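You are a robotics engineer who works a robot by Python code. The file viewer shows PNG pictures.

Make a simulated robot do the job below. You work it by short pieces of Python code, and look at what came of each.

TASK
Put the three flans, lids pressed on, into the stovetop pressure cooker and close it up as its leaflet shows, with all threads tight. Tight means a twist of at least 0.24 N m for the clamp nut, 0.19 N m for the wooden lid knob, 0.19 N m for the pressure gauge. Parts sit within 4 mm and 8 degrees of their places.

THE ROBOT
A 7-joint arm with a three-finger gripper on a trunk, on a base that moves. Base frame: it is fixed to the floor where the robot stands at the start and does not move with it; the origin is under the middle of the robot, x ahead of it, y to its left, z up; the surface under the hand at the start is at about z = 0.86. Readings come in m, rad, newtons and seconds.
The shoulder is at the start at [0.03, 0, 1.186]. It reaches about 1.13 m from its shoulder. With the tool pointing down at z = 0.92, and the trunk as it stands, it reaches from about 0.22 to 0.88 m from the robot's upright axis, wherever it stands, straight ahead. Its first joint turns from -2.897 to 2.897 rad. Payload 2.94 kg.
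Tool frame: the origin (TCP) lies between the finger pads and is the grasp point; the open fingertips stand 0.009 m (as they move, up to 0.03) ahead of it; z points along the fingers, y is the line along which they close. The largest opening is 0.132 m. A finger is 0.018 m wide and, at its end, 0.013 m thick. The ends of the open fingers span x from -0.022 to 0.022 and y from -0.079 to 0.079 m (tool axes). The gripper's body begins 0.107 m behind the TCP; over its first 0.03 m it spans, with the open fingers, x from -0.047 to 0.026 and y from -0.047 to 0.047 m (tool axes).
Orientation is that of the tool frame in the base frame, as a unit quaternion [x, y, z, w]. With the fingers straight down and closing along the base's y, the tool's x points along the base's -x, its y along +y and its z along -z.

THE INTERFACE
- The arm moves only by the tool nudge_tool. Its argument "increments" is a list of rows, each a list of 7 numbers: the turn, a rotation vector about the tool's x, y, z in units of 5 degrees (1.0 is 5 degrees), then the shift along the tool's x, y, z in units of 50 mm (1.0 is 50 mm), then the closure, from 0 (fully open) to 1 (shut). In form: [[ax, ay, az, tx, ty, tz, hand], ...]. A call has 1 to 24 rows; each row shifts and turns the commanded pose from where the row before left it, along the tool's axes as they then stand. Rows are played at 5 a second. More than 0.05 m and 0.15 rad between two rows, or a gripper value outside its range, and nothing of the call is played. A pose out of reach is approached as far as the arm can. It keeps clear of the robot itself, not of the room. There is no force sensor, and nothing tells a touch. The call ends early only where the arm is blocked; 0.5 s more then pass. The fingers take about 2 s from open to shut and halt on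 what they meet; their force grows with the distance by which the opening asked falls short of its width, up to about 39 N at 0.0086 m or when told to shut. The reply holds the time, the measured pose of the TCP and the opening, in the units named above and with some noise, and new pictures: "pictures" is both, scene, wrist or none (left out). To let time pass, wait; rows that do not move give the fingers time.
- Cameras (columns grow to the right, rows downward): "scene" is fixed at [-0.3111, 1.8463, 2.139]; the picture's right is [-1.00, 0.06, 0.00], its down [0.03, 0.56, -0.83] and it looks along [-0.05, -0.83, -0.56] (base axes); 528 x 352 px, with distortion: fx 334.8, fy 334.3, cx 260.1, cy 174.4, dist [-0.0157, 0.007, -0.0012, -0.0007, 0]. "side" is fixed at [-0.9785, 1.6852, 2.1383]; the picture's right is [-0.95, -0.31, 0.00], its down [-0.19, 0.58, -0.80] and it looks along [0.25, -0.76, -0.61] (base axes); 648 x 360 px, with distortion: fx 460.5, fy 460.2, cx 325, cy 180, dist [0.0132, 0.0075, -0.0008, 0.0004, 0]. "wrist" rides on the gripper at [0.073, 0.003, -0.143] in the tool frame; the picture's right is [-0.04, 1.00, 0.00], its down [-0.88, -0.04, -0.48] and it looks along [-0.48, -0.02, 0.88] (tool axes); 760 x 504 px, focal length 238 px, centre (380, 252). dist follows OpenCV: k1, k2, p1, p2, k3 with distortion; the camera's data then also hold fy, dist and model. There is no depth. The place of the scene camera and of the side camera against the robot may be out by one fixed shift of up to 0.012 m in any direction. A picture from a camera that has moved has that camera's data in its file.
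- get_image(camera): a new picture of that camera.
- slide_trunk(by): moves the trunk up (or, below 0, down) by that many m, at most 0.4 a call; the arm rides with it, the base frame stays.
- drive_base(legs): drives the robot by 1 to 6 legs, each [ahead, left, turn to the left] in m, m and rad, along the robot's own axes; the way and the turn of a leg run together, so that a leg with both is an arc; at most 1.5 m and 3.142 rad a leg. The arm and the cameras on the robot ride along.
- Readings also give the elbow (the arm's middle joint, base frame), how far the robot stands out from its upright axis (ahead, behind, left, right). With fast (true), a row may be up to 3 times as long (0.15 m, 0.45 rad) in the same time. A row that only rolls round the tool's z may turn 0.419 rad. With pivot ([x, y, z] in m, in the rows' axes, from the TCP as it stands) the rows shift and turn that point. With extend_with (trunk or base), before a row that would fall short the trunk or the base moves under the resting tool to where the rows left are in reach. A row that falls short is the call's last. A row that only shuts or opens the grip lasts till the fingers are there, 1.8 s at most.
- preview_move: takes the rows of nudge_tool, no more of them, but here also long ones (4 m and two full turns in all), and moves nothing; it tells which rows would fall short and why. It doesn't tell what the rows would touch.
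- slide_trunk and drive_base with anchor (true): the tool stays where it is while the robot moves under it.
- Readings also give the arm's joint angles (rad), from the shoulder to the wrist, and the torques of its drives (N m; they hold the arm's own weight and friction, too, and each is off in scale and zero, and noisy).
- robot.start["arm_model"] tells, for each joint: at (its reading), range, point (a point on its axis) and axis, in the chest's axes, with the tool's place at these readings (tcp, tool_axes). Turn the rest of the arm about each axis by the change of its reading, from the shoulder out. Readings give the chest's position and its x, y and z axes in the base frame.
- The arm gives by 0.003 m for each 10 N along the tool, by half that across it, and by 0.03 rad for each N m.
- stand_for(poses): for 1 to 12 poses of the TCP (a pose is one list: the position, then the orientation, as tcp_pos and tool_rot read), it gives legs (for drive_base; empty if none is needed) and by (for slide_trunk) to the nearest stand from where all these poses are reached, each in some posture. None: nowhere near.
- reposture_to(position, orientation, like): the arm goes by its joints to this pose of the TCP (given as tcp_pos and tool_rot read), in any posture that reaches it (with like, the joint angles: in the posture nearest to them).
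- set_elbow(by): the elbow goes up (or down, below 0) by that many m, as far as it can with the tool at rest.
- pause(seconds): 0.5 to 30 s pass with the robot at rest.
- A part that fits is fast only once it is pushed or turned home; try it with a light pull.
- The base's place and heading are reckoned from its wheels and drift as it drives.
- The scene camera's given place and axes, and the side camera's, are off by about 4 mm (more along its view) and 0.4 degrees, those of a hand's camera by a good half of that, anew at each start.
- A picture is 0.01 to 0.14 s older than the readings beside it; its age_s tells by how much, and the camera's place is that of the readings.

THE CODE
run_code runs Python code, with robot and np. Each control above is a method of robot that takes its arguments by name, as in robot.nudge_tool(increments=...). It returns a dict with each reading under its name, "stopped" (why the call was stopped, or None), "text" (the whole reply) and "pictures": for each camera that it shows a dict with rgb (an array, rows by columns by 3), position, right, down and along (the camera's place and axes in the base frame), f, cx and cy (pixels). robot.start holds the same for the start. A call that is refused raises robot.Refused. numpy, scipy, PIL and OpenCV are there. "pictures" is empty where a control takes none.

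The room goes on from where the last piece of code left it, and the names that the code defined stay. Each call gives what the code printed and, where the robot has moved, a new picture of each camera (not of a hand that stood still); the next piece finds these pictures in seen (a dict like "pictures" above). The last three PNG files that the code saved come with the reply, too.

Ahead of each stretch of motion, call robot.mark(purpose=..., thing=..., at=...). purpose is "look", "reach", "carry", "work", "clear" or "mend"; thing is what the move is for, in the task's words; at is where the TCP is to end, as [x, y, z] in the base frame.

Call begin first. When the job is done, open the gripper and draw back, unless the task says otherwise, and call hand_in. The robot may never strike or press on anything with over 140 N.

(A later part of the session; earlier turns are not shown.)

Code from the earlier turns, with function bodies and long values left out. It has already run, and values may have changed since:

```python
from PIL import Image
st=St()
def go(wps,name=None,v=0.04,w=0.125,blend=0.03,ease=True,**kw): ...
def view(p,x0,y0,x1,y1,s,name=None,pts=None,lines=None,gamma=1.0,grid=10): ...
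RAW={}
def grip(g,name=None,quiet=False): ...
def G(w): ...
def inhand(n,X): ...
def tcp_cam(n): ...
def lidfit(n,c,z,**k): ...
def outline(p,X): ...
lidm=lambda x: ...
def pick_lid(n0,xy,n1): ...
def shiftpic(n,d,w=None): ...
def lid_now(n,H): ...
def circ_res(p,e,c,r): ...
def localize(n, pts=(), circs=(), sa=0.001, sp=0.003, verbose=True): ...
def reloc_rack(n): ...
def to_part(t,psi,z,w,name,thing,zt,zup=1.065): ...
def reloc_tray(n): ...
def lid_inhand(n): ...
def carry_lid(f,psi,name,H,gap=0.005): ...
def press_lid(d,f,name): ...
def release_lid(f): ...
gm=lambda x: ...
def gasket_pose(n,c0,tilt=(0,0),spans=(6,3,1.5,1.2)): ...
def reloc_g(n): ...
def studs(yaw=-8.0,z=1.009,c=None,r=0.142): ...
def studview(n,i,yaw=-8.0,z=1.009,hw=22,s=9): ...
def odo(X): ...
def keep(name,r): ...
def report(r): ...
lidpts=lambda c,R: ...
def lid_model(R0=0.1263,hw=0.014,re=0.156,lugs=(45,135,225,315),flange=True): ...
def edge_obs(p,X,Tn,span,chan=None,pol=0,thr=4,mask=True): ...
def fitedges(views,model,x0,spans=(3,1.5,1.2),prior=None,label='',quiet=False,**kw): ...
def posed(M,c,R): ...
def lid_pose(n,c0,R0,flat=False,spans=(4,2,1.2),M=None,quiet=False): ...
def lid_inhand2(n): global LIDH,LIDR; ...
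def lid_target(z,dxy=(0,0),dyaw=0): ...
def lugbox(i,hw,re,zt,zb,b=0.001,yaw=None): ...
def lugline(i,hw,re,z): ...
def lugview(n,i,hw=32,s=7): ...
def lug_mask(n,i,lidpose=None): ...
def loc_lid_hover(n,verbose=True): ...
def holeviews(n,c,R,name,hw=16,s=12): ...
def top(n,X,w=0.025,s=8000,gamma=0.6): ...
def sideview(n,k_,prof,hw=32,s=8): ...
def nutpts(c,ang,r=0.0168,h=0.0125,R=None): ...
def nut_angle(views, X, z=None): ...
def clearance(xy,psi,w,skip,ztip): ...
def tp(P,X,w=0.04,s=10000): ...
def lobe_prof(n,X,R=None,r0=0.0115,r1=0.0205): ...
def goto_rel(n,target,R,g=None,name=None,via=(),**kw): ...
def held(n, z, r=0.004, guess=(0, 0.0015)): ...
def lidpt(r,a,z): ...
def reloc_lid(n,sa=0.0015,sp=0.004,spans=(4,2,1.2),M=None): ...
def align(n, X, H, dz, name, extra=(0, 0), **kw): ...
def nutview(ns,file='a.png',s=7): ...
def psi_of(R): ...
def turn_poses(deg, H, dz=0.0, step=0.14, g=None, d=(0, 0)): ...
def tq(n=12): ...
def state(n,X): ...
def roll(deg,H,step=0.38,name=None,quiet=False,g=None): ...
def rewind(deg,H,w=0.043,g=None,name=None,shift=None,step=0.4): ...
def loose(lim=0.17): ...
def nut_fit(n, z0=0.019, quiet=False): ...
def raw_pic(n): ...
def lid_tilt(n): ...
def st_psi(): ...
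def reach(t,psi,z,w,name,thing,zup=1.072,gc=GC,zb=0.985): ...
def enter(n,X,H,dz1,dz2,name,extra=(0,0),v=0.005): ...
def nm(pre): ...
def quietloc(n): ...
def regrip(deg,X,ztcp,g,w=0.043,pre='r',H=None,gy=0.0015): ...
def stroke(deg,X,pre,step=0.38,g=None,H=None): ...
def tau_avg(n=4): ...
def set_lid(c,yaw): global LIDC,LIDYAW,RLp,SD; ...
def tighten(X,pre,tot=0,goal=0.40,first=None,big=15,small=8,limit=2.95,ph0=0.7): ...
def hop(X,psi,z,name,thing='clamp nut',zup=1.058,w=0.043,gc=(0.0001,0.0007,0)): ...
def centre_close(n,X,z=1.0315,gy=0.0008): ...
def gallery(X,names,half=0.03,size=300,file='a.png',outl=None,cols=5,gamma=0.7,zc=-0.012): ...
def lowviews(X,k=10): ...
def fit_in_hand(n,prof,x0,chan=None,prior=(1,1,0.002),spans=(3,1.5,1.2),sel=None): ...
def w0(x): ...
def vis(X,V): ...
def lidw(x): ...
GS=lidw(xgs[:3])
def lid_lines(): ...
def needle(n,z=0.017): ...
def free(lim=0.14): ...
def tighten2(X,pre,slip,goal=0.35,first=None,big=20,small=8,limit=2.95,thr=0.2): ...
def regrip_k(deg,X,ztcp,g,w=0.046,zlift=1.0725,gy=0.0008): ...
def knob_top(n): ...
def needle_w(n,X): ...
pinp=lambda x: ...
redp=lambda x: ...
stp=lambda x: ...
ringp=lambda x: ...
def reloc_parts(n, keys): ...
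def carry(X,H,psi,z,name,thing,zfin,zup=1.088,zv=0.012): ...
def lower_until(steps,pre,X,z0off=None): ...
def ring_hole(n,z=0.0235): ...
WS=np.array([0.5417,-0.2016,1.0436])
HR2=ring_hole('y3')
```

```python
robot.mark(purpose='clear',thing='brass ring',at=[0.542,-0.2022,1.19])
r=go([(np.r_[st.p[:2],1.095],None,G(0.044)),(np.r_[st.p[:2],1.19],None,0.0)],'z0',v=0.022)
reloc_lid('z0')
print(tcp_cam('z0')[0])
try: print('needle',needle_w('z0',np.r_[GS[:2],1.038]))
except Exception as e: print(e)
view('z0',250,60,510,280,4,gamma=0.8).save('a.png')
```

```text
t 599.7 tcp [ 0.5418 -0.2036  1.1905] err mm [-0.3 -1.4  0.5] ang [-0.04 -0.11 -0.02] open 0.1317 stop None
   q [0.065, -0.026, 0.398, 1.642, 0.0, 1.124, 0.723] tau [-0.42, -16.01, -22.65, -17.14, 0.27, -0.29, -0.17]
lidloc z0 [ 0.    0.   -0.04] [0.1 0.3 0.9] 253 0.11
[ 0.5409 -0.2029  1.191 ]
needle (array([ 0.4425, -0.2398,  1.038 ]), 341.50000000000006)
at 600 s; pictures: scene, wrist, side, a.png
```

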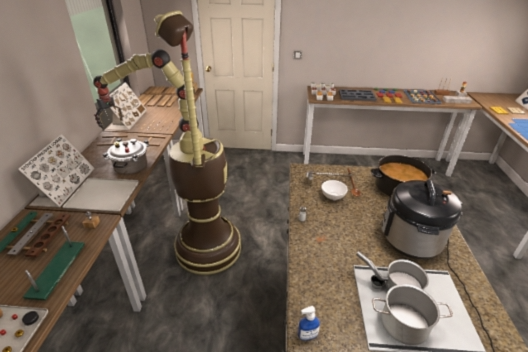

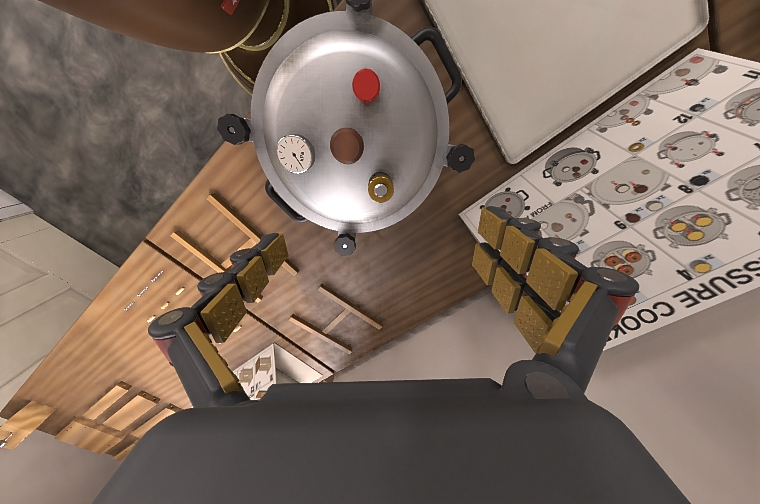

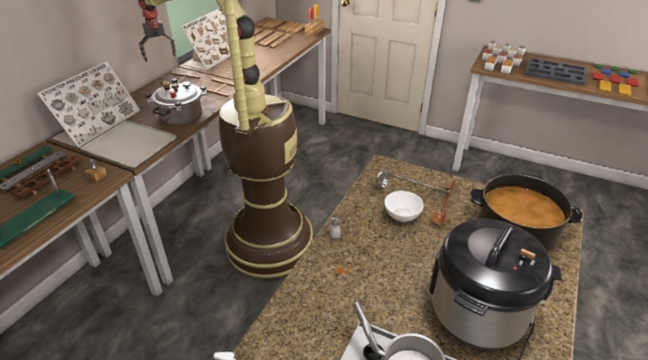

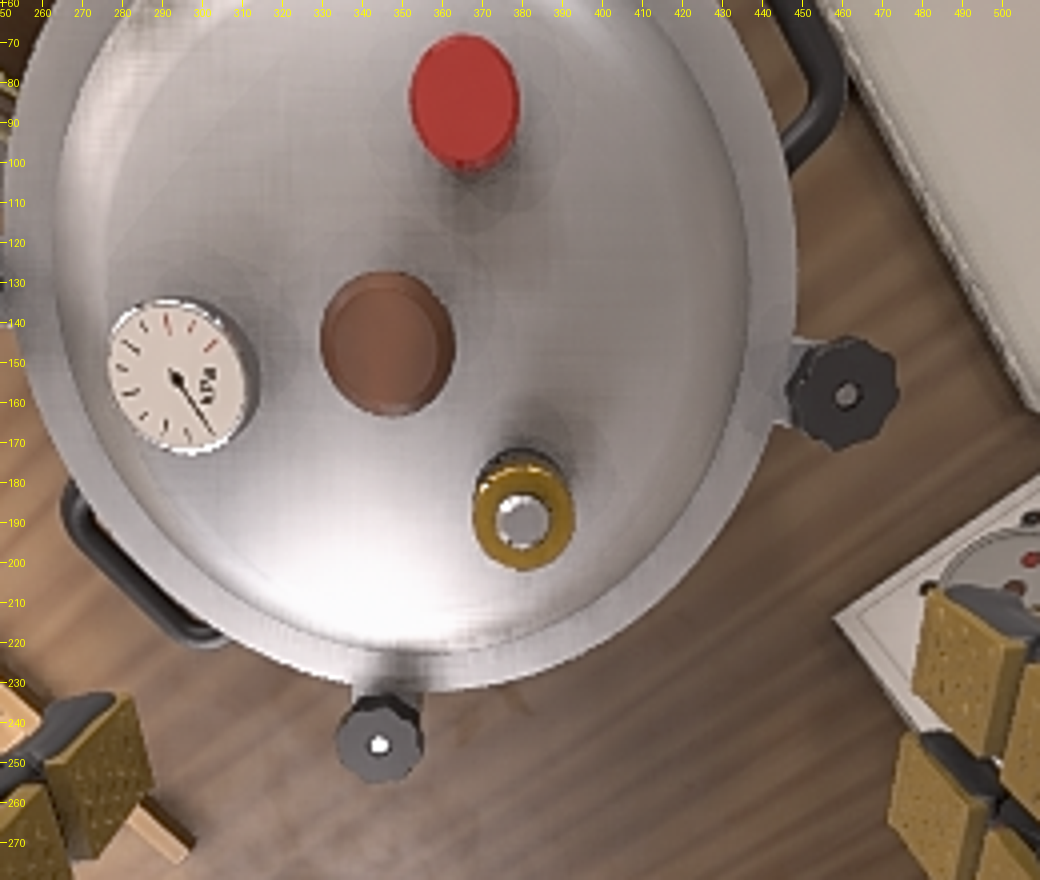

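```python
s=robot.get_image(camera='side')['pictures']['side']['rgb']
Image.fromarray(s[50:190,30:240]).resize((1260,840),Image.LANCZOS).save('a.png')
w=RAW['y6']['rgb']
Image.fromarray(w[60:480,470:760]).rotate(180).resize((870,1260),Image.LANCZOS).save('b.png')
w=RAW['z0']['rgb']
Image.fromarray(w[0:350,420:760]).rotate(180).resize((1020,1050),Image.LANCZOS).save('c.png')
```

```text
at 600 s; pictures: a.png, b.png, c.png
```

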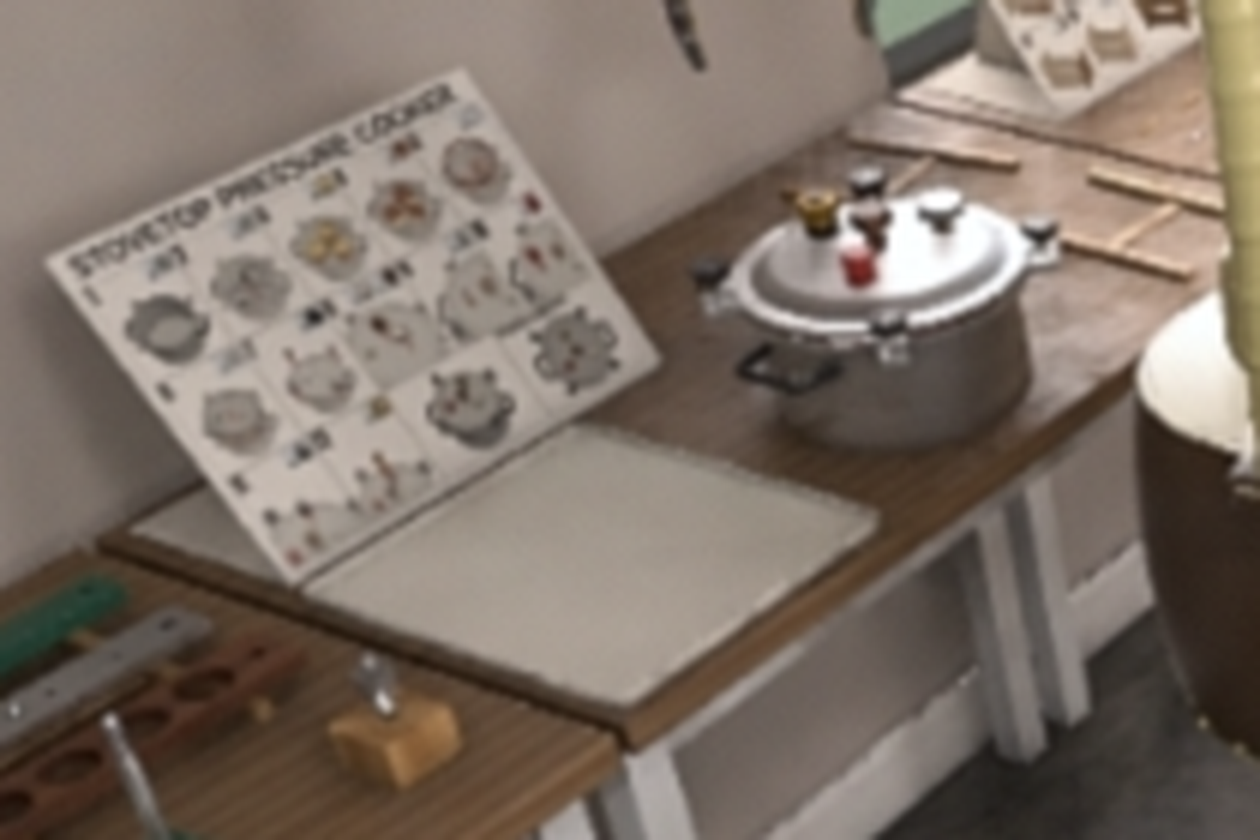

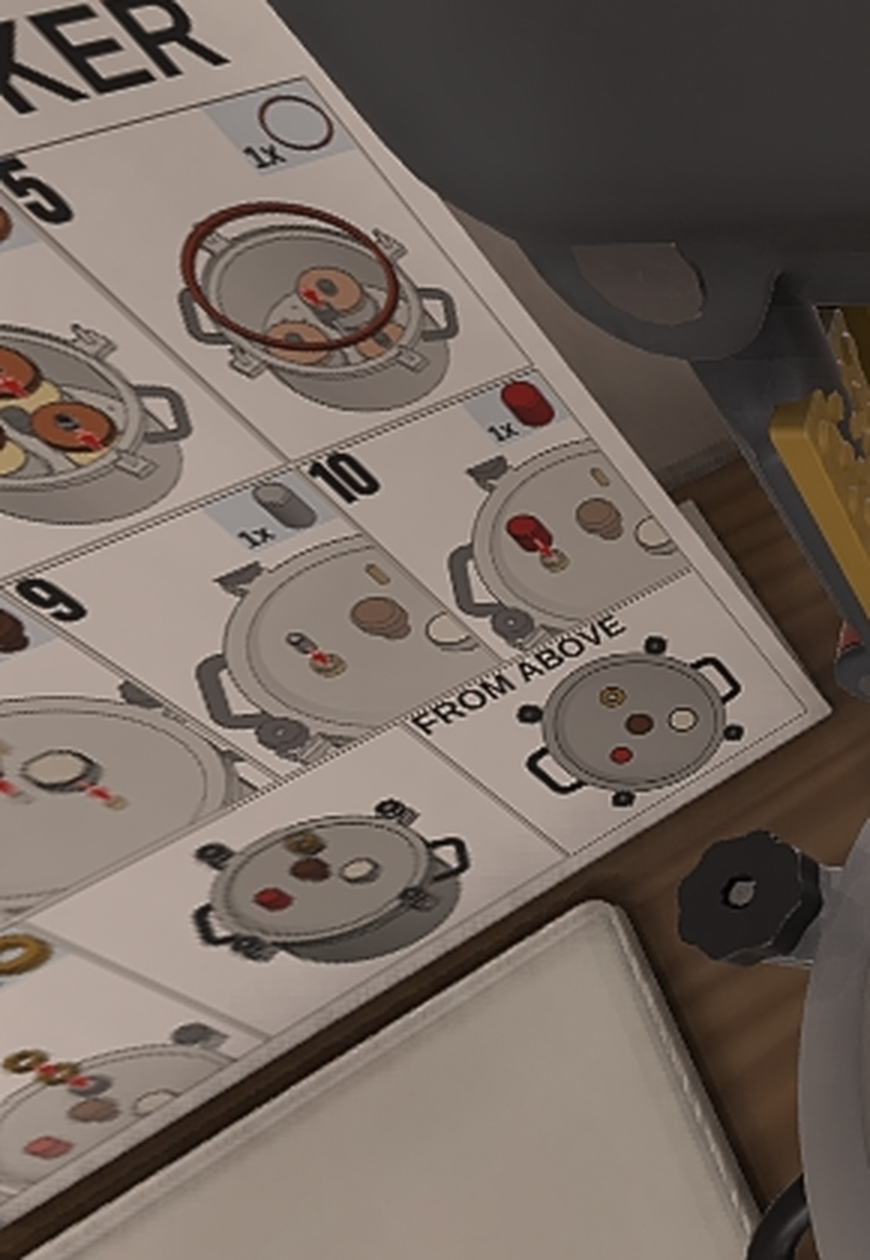

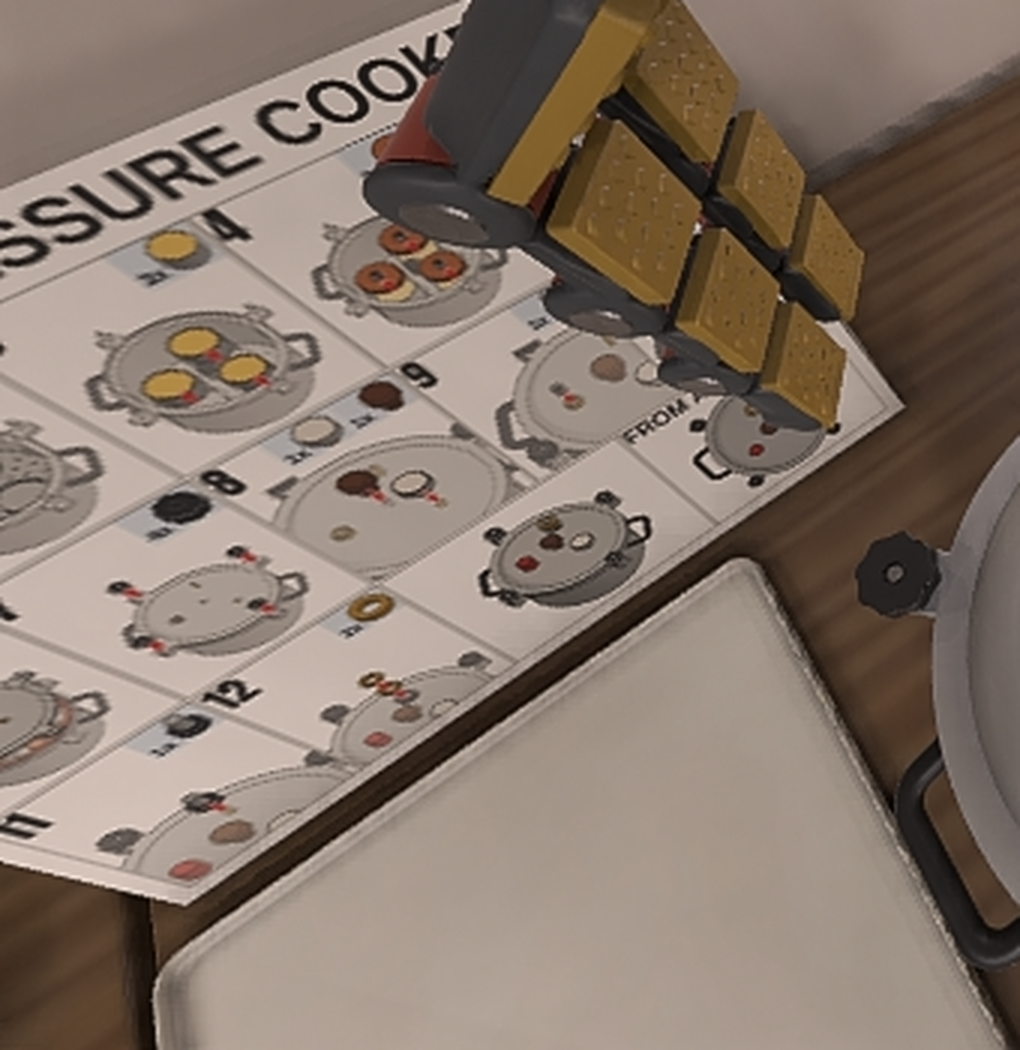

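Request:
hand_in()

```text
Handed in.
```

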